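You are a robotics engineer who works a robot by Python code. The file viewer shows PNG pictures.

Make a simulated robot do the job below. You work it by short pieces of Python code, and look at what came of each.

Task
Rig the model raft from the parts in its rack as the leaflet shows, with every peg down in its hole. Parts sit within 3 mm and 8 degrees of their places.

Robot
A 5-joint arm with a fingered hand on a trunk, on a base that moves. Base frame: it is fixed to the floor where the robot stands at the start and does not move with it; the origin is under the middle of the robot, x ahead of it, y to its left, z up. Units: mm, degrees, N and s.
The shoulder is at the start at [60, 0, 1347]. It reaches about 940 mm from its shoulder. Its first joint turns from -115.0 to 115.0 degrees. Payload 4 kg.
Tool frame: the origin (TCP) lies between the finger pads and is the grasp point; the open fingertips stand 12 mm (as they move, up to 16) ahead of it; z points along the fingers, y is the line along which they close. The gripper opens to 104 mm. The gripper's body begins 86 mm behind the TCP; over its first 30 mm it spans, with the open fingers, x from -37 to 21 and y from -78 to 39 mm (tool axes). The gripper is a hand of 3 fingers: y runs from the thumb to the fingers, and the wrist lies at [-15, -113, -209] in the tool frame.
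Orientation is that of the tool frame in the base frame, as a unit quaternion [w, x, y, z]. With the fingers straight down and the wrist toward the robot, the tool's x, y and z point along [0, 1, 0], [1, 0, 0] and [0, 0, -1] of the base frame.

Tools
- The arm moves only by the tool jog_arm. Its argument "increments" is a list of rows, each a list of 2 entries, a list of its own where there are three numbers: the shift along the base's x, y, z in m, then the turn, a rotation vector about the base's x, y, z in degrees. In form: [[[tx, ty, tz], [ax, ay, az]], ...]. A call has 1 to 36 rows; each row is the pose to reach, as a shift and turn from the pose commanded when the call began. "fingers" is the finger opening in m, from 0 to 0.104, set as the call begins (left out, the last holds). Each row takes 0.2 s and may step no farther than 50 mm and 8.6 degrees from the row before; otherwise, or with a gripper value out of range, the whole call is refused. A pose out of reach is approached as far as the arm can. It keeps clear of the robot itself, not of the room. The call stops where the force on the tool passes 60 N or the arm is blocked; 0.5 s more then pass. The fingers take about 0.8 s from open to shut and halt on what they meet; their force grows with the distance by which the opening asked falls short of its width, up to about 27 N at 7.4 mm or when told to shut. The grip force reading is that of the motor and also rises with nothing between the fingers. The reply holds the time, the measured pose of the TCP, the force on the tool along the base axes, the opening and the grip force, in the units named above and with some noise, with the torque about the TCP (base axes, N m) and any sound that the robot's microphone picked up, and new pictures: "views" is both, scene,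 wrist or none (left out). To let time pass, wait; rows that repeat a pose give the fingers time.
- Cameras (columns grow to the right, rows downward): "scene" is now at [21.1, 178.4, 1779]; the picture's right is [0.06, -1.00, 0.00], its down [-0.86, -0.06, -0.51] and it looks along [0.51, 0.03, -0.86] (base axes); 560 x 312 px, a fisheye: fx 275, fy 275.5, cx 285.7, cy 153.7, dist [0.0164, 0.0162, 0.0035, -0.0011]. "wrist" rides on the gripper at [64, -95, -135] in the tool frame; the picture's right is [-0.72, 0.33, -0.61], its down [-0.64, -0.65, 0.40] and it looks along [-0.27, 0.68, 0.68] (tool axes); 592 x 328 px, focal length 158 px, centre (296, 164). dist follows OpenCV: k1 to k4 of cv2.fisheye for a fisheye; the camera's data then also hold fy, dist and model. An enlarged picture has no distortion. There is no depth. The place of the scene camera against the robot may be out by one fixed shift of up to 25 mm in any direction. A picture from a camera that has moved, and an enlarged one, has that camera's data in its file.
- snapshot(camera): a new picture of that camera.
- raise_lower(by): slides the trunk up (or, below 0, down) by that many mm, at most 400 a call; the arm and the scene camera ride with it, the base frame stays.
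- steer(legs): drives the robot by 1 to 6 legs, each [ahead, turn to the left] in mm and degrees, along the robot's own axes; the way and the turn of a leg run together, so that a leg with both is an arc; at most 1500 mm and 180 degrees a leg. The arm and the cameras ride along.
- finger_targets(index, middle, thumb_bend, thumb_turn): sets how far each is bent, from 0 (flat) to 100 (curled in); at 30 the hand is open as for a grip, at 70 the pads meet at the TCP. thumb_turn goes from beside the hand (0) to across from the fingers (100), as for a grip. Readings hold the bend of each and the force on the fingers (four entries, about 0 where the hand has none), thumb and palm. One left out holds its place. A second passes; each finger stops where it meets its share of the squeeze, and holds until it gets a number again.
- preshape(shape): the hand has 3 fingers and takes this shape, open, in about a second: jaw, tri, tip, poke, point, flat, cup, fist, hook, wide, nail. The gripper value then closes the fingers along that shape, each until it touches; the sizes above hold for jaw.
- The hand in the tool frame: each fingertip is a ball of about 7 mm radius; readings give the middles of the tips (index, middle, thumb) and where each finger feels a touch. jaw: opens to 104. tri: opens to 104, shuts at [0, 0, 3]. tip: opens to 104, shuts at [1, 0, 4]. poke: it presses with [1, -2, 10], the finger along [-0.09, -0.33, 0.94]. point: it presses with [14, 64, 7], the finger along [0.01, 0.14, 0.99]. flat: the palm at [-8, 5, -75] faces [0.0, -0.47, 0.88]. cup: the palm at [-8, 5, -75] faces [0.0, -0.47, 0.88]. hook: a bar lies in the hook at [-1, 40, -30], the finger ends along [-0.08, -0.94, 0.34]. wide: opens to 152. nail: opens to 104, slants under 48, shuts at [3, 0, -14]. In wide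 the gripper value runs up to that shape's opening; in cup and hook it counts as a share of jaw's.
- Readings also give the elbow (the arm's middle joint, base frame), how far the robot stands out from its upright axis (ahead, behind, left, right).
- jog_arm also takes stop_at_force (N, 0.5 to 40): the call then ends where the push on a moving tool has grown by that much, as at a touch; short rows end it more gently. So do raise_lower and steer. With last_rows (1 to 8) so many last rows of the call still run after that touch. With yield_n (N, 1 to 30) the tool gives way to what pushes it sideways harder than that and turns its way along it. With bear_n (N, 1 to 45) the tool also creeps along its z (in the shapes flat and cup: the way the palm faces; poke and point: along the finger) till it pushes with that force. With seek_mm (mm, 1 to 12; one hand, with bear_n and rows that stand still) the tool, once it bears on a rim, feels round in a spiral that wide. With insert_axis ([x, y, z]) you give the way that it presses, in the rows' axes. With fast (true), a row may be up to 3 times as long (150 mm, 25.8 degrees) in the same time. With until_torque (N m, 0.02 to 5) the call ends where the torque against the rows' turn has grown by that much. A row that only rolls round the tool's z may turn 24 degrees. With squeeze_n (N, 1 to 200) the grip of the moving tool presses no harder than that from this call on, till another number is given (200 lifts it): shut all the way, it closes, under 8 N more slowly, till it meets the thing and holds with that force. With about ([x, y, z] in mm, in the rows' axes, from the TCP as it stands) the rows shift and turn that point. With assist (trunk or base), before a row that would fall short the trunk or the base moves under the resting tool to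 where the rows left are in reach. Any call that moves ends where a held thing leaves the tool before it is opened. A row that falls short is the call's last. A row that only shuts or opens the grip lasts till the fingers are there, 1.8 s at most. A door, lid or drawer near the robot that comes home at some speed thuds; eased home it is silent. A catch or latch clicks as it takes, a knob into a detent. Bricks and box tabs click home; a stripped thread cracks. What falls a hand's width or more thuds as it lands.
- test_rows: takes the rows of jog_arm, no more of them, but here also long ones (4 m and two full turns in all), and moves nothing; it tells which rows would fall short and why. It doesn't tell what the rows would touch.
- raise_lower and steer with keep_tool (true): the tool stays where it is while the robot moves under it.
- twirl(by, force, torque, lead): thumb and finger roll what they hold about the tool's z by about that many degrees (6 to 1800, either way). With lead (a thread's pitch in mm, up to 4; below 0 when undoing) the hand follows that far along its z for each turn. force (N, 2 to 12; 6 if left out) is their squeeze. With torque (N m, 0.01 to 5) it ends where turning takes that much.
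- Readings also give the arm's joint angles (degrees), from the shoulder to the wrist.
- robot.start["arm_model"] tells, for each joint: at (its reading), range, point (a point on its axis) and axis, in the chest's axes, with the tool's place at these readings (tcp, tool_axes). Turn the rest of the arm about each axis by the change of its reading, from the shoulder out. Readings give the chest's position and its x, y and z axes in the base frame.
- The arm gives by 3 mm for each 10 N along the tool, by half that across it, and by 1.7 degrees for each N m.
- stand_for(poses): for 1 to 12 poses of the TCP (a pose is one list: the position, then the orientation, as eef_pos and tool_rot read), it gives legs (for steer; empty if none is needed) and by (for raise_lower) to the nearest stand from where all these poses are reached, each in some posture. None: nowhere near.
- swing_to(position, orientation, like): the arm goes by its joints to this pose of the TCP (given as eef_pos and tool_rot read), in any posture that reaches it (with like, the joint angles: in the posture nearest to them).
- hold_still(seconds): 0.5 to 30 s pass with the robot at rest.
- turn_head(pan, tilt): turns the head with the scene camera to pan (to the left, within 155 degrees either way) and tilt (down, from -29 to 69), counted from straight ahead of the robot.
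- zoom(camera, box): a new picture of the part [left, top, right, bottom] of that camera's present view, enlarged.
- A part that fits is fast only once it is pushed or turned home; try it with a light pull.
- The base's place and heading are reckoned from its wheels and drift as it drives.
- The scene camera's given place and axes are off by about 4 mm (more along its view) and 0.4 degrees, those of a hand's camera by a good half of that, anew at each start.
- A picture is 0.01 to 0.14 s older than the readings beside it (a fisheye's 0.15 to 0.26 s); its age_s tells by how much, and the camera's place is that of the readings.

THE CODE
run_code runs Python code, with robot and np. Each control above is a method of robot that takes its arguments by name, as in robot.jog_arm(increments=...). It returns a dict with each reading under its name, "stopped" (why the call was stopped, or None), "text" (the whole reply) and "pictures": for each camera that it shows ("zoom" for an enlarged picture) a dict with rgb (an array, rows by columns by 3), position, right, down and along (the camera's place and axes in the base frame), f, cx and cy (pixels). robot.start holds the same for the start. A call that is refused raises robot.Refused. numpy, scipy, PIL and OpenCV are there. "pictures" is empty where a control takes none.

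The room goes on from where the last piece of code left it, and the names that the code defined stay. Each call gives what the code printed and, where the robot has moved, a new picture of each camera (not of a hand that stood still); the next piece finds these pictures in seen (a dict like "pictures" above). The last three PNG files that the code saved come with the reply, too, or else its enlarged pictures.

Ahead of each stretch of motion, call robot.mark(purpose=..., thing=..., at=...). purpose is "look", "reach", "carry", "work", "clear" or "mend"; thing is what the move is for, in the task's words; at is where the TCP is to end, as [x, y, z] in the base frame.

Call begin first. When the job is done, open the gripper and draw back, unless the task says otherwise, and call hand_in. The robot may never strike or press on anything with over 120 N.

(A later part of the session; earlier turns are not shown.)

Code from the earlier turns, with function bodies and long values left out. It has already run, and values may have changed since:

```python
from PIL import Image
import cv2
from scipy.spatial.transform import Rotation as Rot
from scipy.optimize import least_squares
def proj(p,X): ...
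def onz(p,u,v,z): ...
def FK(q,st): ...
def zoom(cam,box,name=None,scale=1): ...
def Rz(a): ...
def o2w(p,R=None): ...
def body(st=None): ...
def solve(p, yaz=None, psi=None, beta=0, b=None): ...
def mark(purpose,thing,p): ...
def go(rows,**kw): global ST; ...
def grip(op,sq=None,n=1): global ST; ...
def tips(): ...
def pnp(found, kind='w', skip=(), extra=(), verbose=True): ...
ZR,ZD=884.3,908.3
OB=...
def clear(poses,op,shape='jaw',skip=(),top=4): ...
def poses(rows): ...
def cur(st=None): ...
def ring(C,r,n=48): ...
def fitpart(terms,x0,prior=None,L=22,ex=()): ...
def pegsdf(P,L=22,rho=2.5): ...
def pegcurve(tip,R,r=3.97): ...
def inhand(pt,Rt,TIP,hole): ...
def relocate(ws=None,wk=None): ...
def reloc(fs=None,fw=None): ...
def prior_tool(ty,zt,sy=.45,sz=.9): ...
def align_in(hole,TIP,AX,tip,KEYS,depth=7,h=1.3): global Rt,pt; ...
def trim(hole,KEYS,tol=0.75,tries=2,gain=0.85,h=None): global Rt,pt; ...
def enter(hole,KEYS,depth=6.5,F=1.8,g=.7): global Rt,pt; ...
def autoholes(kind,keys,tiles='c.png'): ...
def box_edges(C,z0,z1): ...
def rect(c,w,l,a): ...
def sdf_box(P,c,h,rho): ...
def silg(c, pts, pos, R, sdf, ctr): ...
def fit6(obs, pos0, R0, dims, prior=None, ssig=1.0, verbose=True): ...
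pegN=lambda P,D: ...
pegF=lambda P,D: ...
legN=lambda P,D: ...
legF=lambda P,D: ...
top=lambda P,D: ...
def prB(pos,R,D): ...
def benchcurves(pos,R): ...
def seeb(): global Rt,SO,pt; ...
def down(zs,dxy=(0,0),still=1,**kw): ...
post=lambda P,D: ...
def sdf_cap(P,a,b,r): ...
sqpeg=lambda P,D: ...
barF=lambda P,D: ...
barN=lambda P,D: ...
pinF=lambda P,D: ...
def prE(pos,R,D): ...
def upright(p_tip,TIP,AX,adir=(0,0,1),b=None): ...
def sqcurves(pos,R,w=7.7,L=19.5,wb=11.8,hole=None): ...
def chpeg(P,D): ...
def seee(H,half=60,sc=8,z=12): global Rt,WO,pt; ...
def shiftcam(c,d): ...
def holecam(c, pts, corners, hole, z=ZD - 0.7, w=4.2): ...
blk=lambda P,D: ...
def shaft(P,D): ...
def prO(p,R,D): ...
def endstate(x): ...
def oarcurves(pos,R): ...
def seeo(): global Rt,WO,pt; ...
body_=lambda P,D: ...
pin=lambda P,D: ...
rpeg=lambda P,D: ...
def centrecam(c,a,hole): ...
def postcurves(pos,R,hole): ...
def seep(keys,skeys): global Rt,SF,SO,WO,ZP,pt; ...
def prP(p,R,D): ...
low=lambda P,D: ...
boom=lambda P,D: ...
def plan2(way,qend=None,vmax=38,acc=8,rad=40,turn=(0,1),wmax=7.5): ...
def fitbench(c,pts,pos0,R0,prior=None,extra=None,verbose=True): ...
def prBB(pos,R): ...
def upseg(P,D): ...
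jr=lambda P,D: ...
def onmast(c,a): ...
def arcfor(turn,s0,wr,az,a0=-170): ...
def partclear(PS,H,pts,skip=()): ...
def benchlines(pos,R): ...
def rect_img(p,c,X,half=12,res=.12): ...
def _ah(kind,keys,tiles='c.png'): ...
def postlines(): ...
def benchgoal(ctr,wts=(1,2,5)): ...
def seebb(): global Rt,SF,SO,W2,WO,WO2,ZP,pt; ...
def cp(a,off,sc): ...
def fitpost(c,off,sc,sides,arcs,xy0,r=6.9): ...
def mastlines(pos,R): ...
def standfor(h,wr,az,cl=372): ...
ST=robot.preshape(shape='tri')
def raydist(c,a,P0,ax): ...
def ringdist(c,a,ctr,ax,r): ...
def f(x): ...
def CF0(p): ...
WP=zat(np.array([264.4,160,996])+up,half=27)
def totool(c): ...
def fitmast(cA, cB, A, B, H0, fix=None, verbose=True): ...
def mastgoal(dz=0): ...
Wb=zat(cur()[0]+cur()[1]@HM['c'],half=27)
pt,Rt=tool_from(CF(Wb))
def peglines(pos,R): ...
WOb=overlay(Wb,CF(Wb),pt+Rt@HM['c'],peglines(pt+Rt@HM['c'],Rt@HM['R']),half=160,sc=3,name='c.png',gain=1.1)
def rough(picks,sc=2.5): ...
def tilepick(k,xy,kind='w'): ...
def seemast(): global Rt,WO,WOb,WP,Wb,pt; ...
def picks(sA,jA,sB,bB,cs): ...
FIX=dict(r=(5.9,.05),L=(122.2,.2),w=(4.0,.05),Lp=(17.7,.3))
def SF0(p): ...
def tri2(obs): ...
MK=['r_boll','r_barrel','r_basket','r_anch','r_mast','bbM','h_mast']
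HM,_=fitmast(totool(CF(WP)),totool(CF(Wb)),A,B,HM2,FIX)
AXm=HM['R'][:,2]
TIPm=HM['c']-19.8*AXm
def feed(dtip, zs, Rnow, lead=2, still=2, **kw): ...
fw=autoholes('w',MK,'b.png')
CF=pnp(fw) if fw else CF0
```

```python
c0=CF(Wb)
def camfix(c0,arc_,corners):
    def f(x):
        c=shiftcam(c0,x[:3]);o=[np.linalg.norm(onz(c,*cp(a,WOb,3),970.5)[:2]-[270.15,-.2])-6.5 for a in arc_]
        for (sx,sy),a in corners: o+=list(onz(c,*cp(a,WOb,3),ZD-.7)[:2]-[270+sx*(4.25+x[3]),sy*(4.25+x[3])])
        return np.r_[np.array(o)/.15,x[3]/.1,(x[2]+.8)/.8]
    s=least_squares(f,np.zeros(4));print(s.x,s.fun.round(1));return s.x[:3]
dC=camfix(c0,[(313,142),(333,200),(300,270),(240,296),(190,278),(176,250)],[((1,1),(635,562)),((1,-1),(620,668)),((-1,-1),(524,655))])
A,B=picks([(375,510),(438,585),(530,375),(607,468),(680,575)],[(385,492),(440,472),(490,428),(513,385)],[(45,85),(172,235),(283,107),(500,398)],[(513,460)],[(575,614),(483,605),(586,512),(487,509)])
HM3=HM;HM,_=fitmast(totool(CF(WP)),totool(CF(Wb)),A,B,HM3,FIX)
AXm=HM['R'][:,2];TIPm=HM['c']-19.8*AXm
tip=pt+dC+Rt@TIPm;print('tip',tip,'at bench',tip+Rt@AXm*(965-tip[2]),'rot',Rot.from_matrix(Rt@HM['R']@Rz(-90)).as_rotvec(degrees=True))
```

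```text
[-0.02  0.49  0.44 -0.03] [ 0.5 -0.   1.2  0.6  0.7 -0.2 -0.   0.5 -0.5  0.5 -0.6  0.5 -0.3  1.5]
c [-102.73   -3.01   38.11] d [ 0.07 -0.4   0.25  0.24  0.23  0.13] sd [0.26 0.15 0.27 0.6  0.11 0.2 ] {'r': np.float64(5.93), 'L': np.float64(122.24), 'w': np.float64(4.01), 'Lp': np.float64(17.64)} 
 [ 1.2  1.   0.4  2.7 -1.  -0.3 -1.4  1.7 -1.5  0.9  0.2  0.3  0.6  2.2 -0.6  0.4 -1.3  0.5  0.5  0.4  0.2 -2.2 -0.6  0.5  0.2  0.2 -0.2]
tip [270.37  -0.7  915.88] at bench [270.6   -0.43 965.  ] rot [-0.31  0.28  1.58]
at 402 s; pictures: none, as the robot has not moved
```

```python
r=feed((-.35,.55),[1,3,5.5,7.5,9.5,12,15,19,22,24.5,26.5,28,29.5],Rt,lead=2,still=1,stop_at_force=2.4);tips()
CF=CF0;seemast()
```

```text
last row [ -0.6   0.7 -29.5] [-0.06 -0.42  0.15]
t 405.9 stop: stopped in row 14: the force on the tool changed by as much as was asked; the commanded pose now lies on the row's line, as far along as the tool got | pos [ 275.24    2.51 1016.99] (eef [ 273.59   -1.94 1015.  ] ) yaz 89.00 z [-0.95  0.02 -0.31] F [-0.84 -0.42  1.7 ] T [-0.   -0.02  0.03] open 4.9 grip 18.1 q [91.9, 76.3, 0.0, 43.9, 0.0, -16.2, 78.1]
  * touch: [[8.3, 4.1, 3.0], [-8.4, 4.3, 3.9], [1.1, -8.2, 1.4]]
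  * stopped in row 14: the force on the tool changed by as much as was asked; the commanded pose now lies on the row's line, as far along as the tool got
   tips [[7.8, 6.5, 4.6], [-8.1, 8.1, 2.7], [1.0, -13.1, 1.9]] ff [9.3, 7.4, 0.1, 0.0, 16.1, 0.1] touch [[8.3, 4.1, 3.0], [-8.4, 4.3, 3.9], [1.1, -8.2, 1.4]]
tip [271.28   1.35 887.66] rot [0.31 0.02 1.71] (138, 5) (138, 6)
at 406 s; pictures: scene, wrist, a.png, c.png
```

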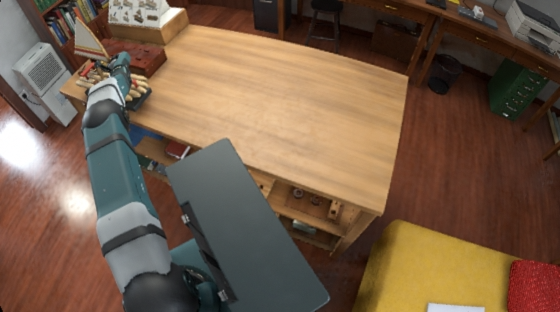

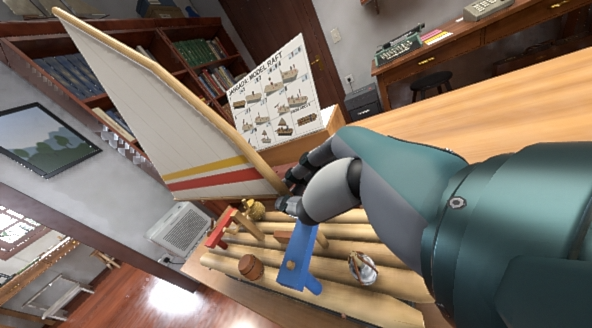

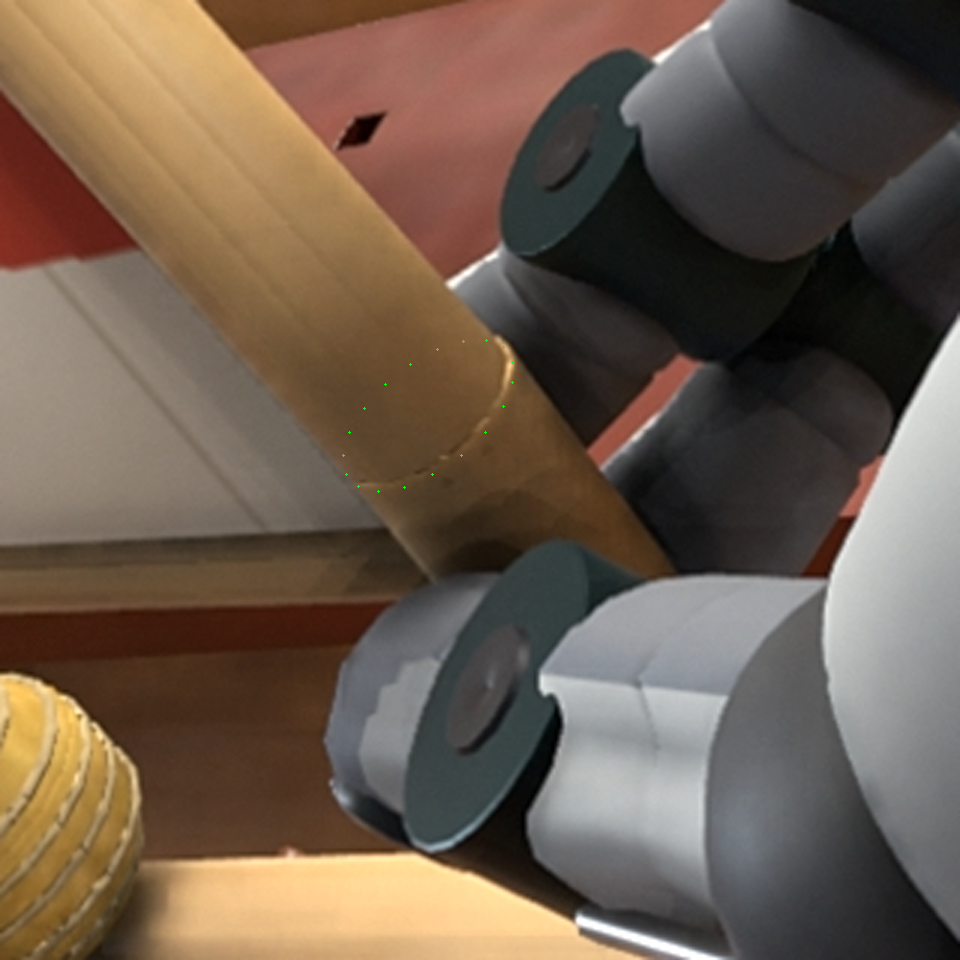

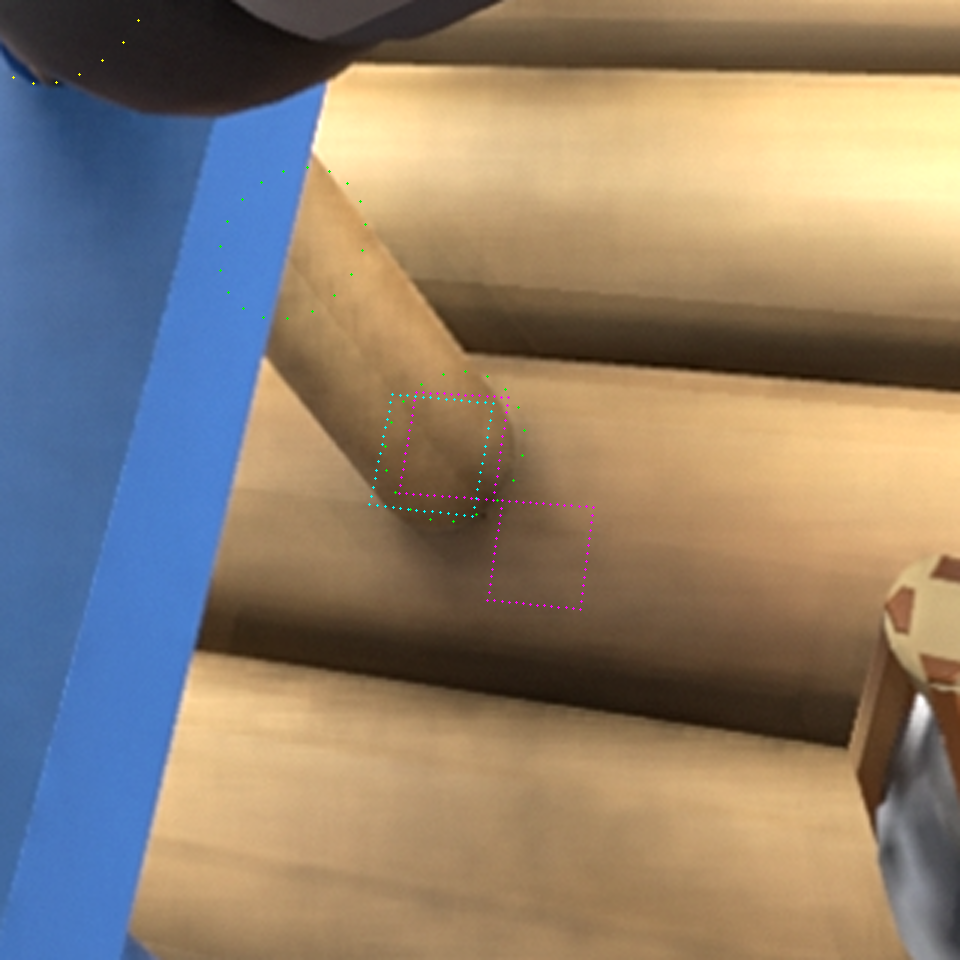

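```python
p,R=cur();END=np.array([400,-150,1075.])
OB['mast']=[((270,0,909),(270,0,1031),6),((270,0,1031),(263,0,1100),6),((263,0,1100),(240,0,1180),6),((240,0,1180),(205,0,1230),5),((270,0,1020),(35,0,1047),3)]
mark('clear','mast with sail',END)
grip(.045)
p,R=cur();qE=solve(END,psi=66)[0]
rows=plan2([p-R[:,2]*75,END],qE,rad=45,turn=(.3,1),vmax=34,acc=7);clear(poses(rows),45,'jaw',top=4)
r=go(rows+[rows[-1]])
```

```text
t 407.1 stop: None | pos [ 275.09    2.54 1016.64] (eef [ 273.42   -1.83 1014.7 ] ) yaz 89.00 z [-0.95  0.02 -0.31] F [-0.05 -0.09  0.1 ] T [0.02 0.03 0.02] open 44.2 grip 0.0 q [91.9, 76.4, 0.0, 43.9, 0.0, -16.3, 78.2]
tips [[9.2, 29.7, 3.8], [-7.9, 29.5, 4.2], [0.3, -31.3, 3.1]] ff [0.0, 0.1, 0.0, 0.0, 0.0, 0.0] touch None
rows 11 ikerr 0.0 qmin [ 89.  39.  47. -35.  75.] qmax [ 94.  75. 106. -18.  78.]
clear [('mast', (12.4, 'thumb')), ('blue', (25.6, 'middle')), ('postF', (27.2, 'middle')), ('postN', (38.4, 'thumb'))]
t 409.7 stop: None | pos [ 399.54 -149.9  1074.93] (eef [ 398.65 -154.82 1074.4 ] ) yaz 92.94 z [-0.91 -0.05 -0.41] F [0.27 0.07 0.  ] T [-0.   -0.02  0.  ] open 44.2 grip 0.0 q [88.8, 38.5, 0.0, 105.6, 0.0, -35.2, 75.0]
at 410 s; pictures: scene, wrist
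```

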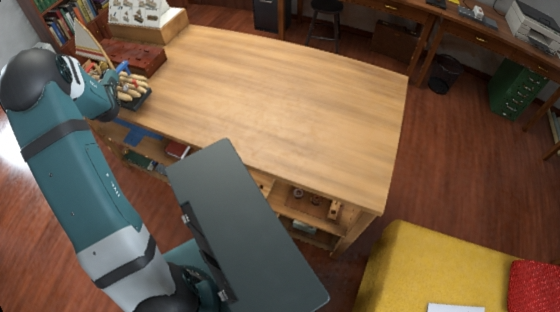

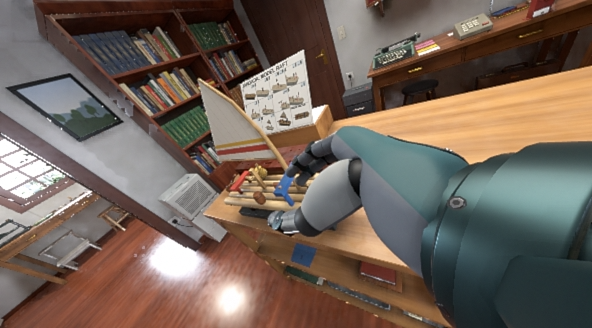

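```python
Z1=zoom('wrist',[215,150,315,220],'a.png',2)
Z2=zoom('scene',[72,20,162,115],'b.png',2)
Z3=zoom('wrist',[245,85,320,140],'c.png',2)
```

```text
at 410 s; pictures: a.png, b.png, c.png
```

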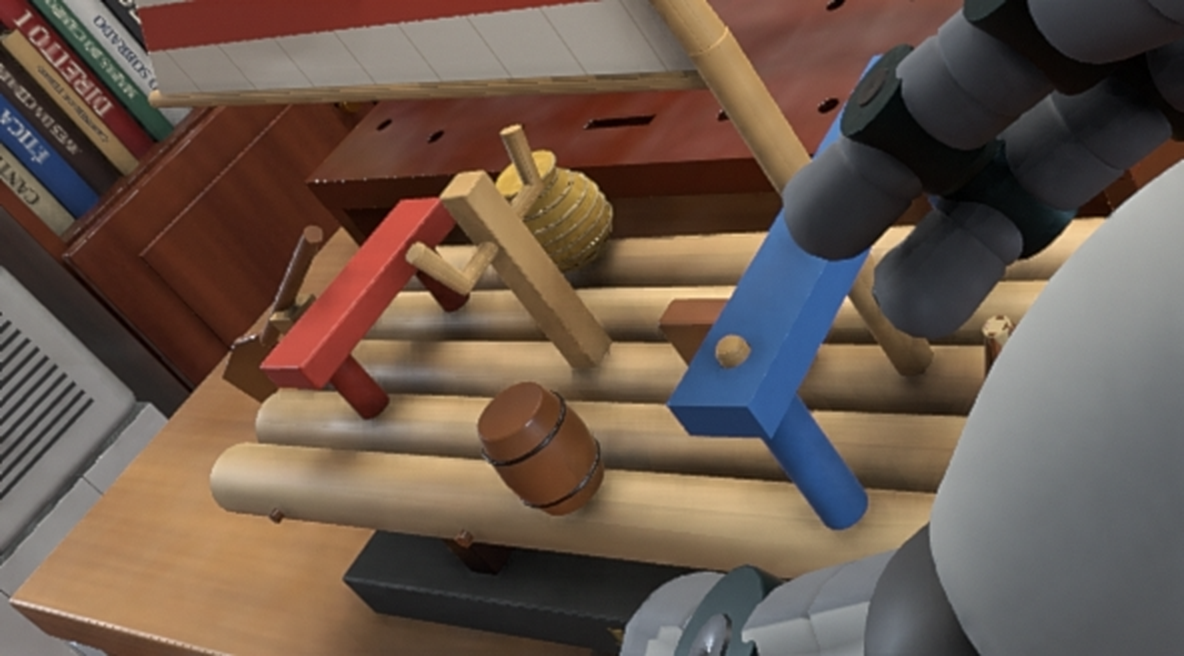

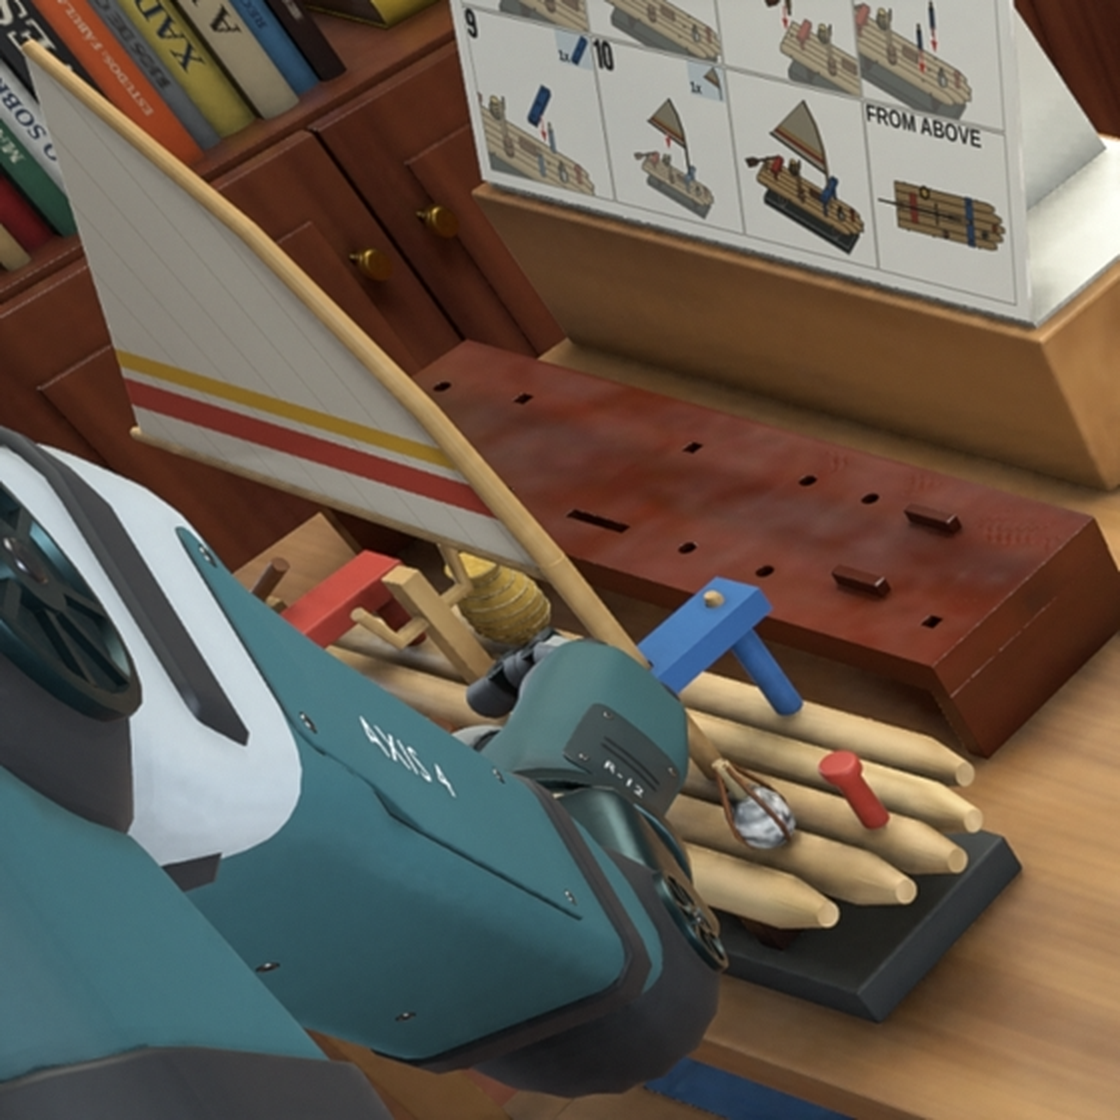

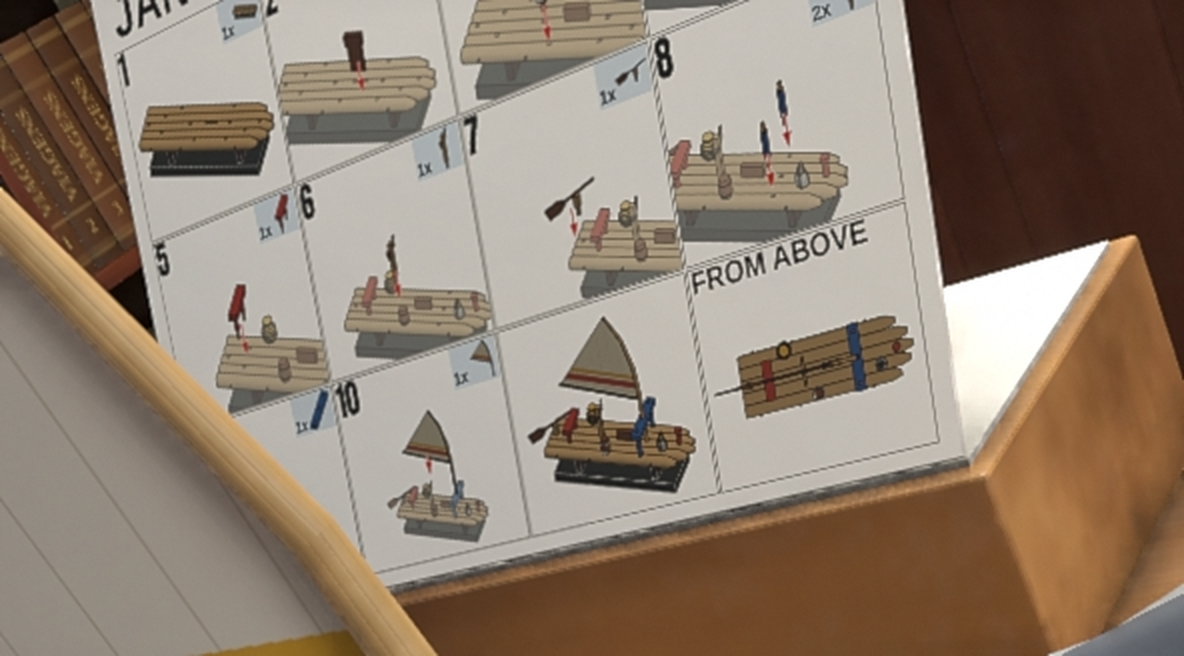

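```python
fw=autoholes('w',['r_basket','r_anch','r_redN','r_redF','r_barrel','r_boll'],None);CF=pnp(fw+[]) if fw else CF0
fs=autoholes('s',['r_post1','r_post2','r_boll','r_barrel','r_redF'],None);SF=pnp(fs,'s') if fs else SF0
X,e=tri2([(CF(Z1),cp((157,98),(0,0),2)),(SF(Z2),cp((137,433),(0,0),2))]);print('boom end',X,e,'yaw',np.degrees(np.arctan2(-X[1],270-X[0])))
X,e=tri2([(CF(Z1),cp((703,42),(0,0),2)),(SF(Z2),cp((546,558),(0,0),2))]);print('joint',X,e)
L=[(ring([270,0,z],5.9,24),(0,255,0)) for z in (908.7,1030.9)]+postlines()+benchlines(np.array([270,0,970.5]),np.eye(3))
L+=[(box_edges(rect([140,0],12,12,0),908.7,989),(255,0,255)),(box_edges(rect([50,0],23,84,0),948,940),(0,255,0))]+[(ring([50,y,908.7],6,20),(0,255,255)) for y in (-26,26)]
L+=[(ring([168,-52,z],r,24),(0,255,255)) for z,r in ((908.7,11),(945.6,11))]+[(ring([98,52,948.7],11,24),(0,0,255)),(ring([365,0,908.7],6,20),(0,255,255)),(ring([365,0,944.5],8,20),(0,255,255)),(ring([325,-26,953.2],3,12),(0,255,255))]
def full(Z,c,name,sc=2.4):
    im=cv2.resize(np.asarray(Z['rgb']),None,fx=sc,fy=sc,interpolation=cv2.INTER_CUBIC)
    for Q,col in L:
        for a in (proj(c,Q)+.5)*sc-.5: cv2.circle(im,(int(round(a[0])),int(round(a[1]))),1,col,-1)
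    Image.fromarray(im).save(name)
full(Z1,CF(Z1),'a.png');Z4=zoom('scene',[108,62,158,104]);full(Z4,SF(Z4),'b.png',2)
```

```text
w found ['r_anch', 'r_redN', 'r_boll']
pnp e [-0.38  0.47  0.06 -0.03 -0.02 -0.01] res [ 0.2 -0.2 -0.2  0.3 -0.1  0. ]
s found ['r_post1', 'r_post2', 'r_boll', 'r_barrel', 'r_redF']
pnp e [ 0.46 -0.28  0.23  0.02  0.04  0.04] res [-0.3 -0.2  0.1  0.2  0.   0.2  0.1 -0.1  0.1 -0.1]
boom end [  30.87   -1.43 1036.9 ] [0.28, 0.28] yaw 0.3424175476057357
joint [ 265.26   -2.09 1030.18] [0.28, 0.28]
at 410 s; pictures: a.png, b.png
```

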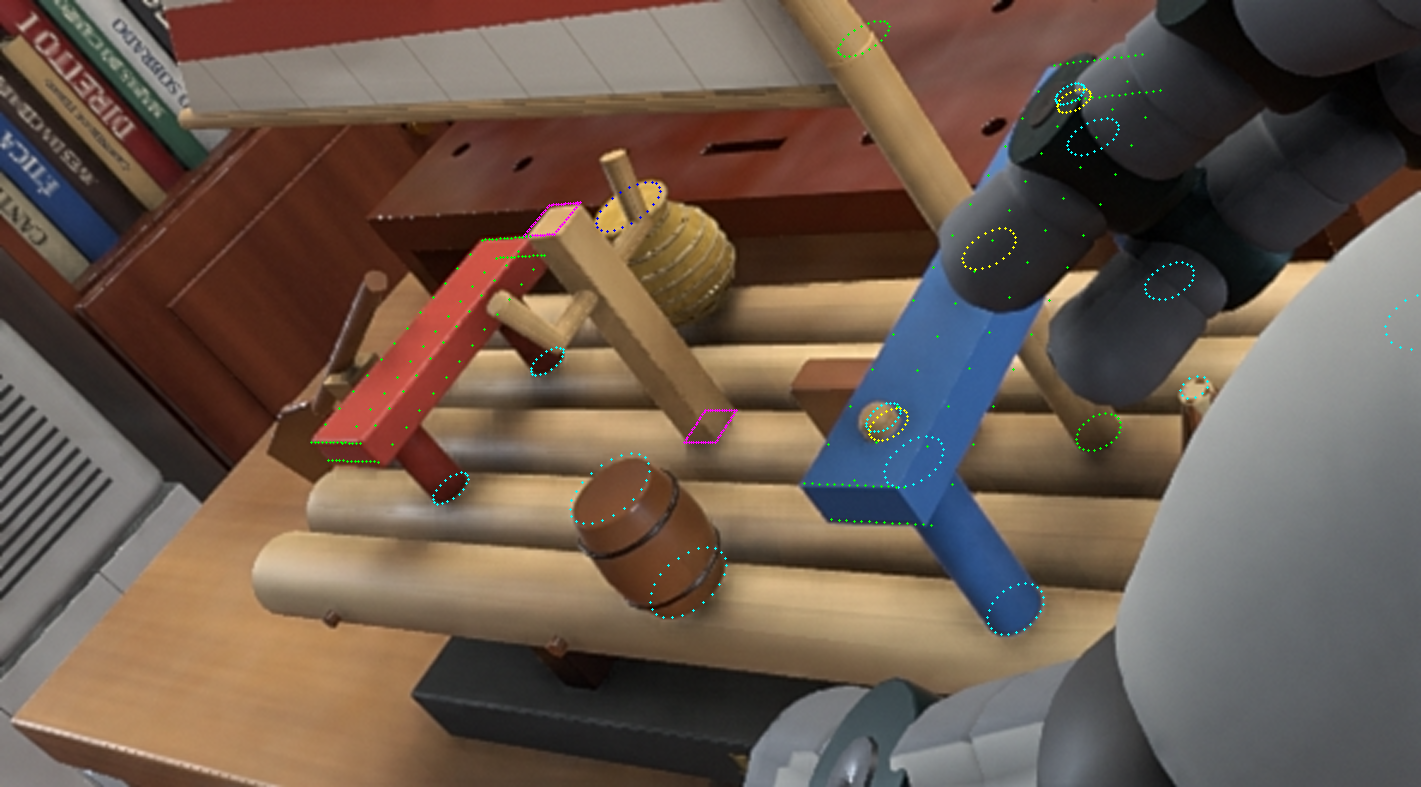

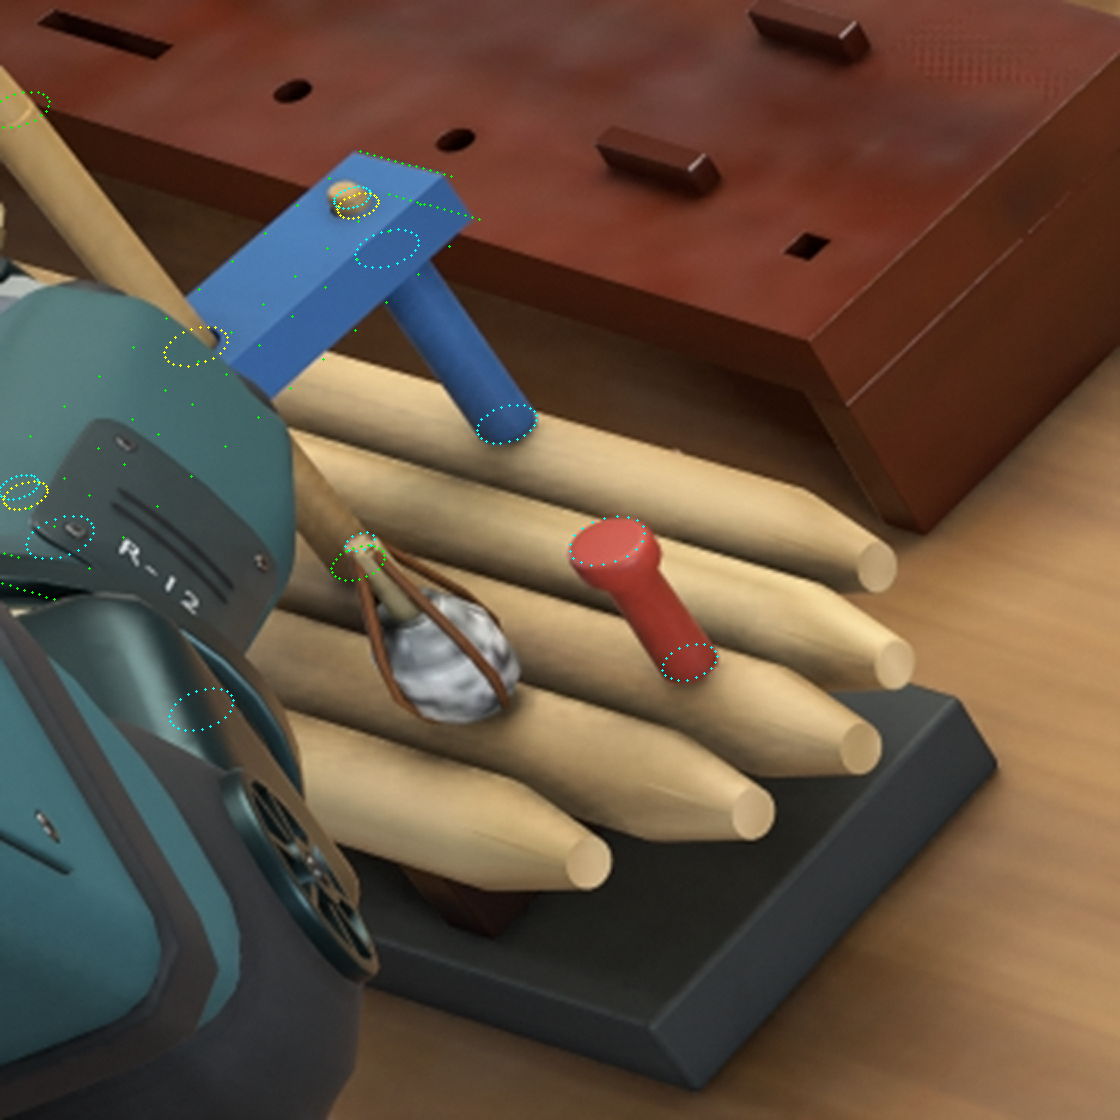

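Request:
hand_in()

```text
Handed in.
```

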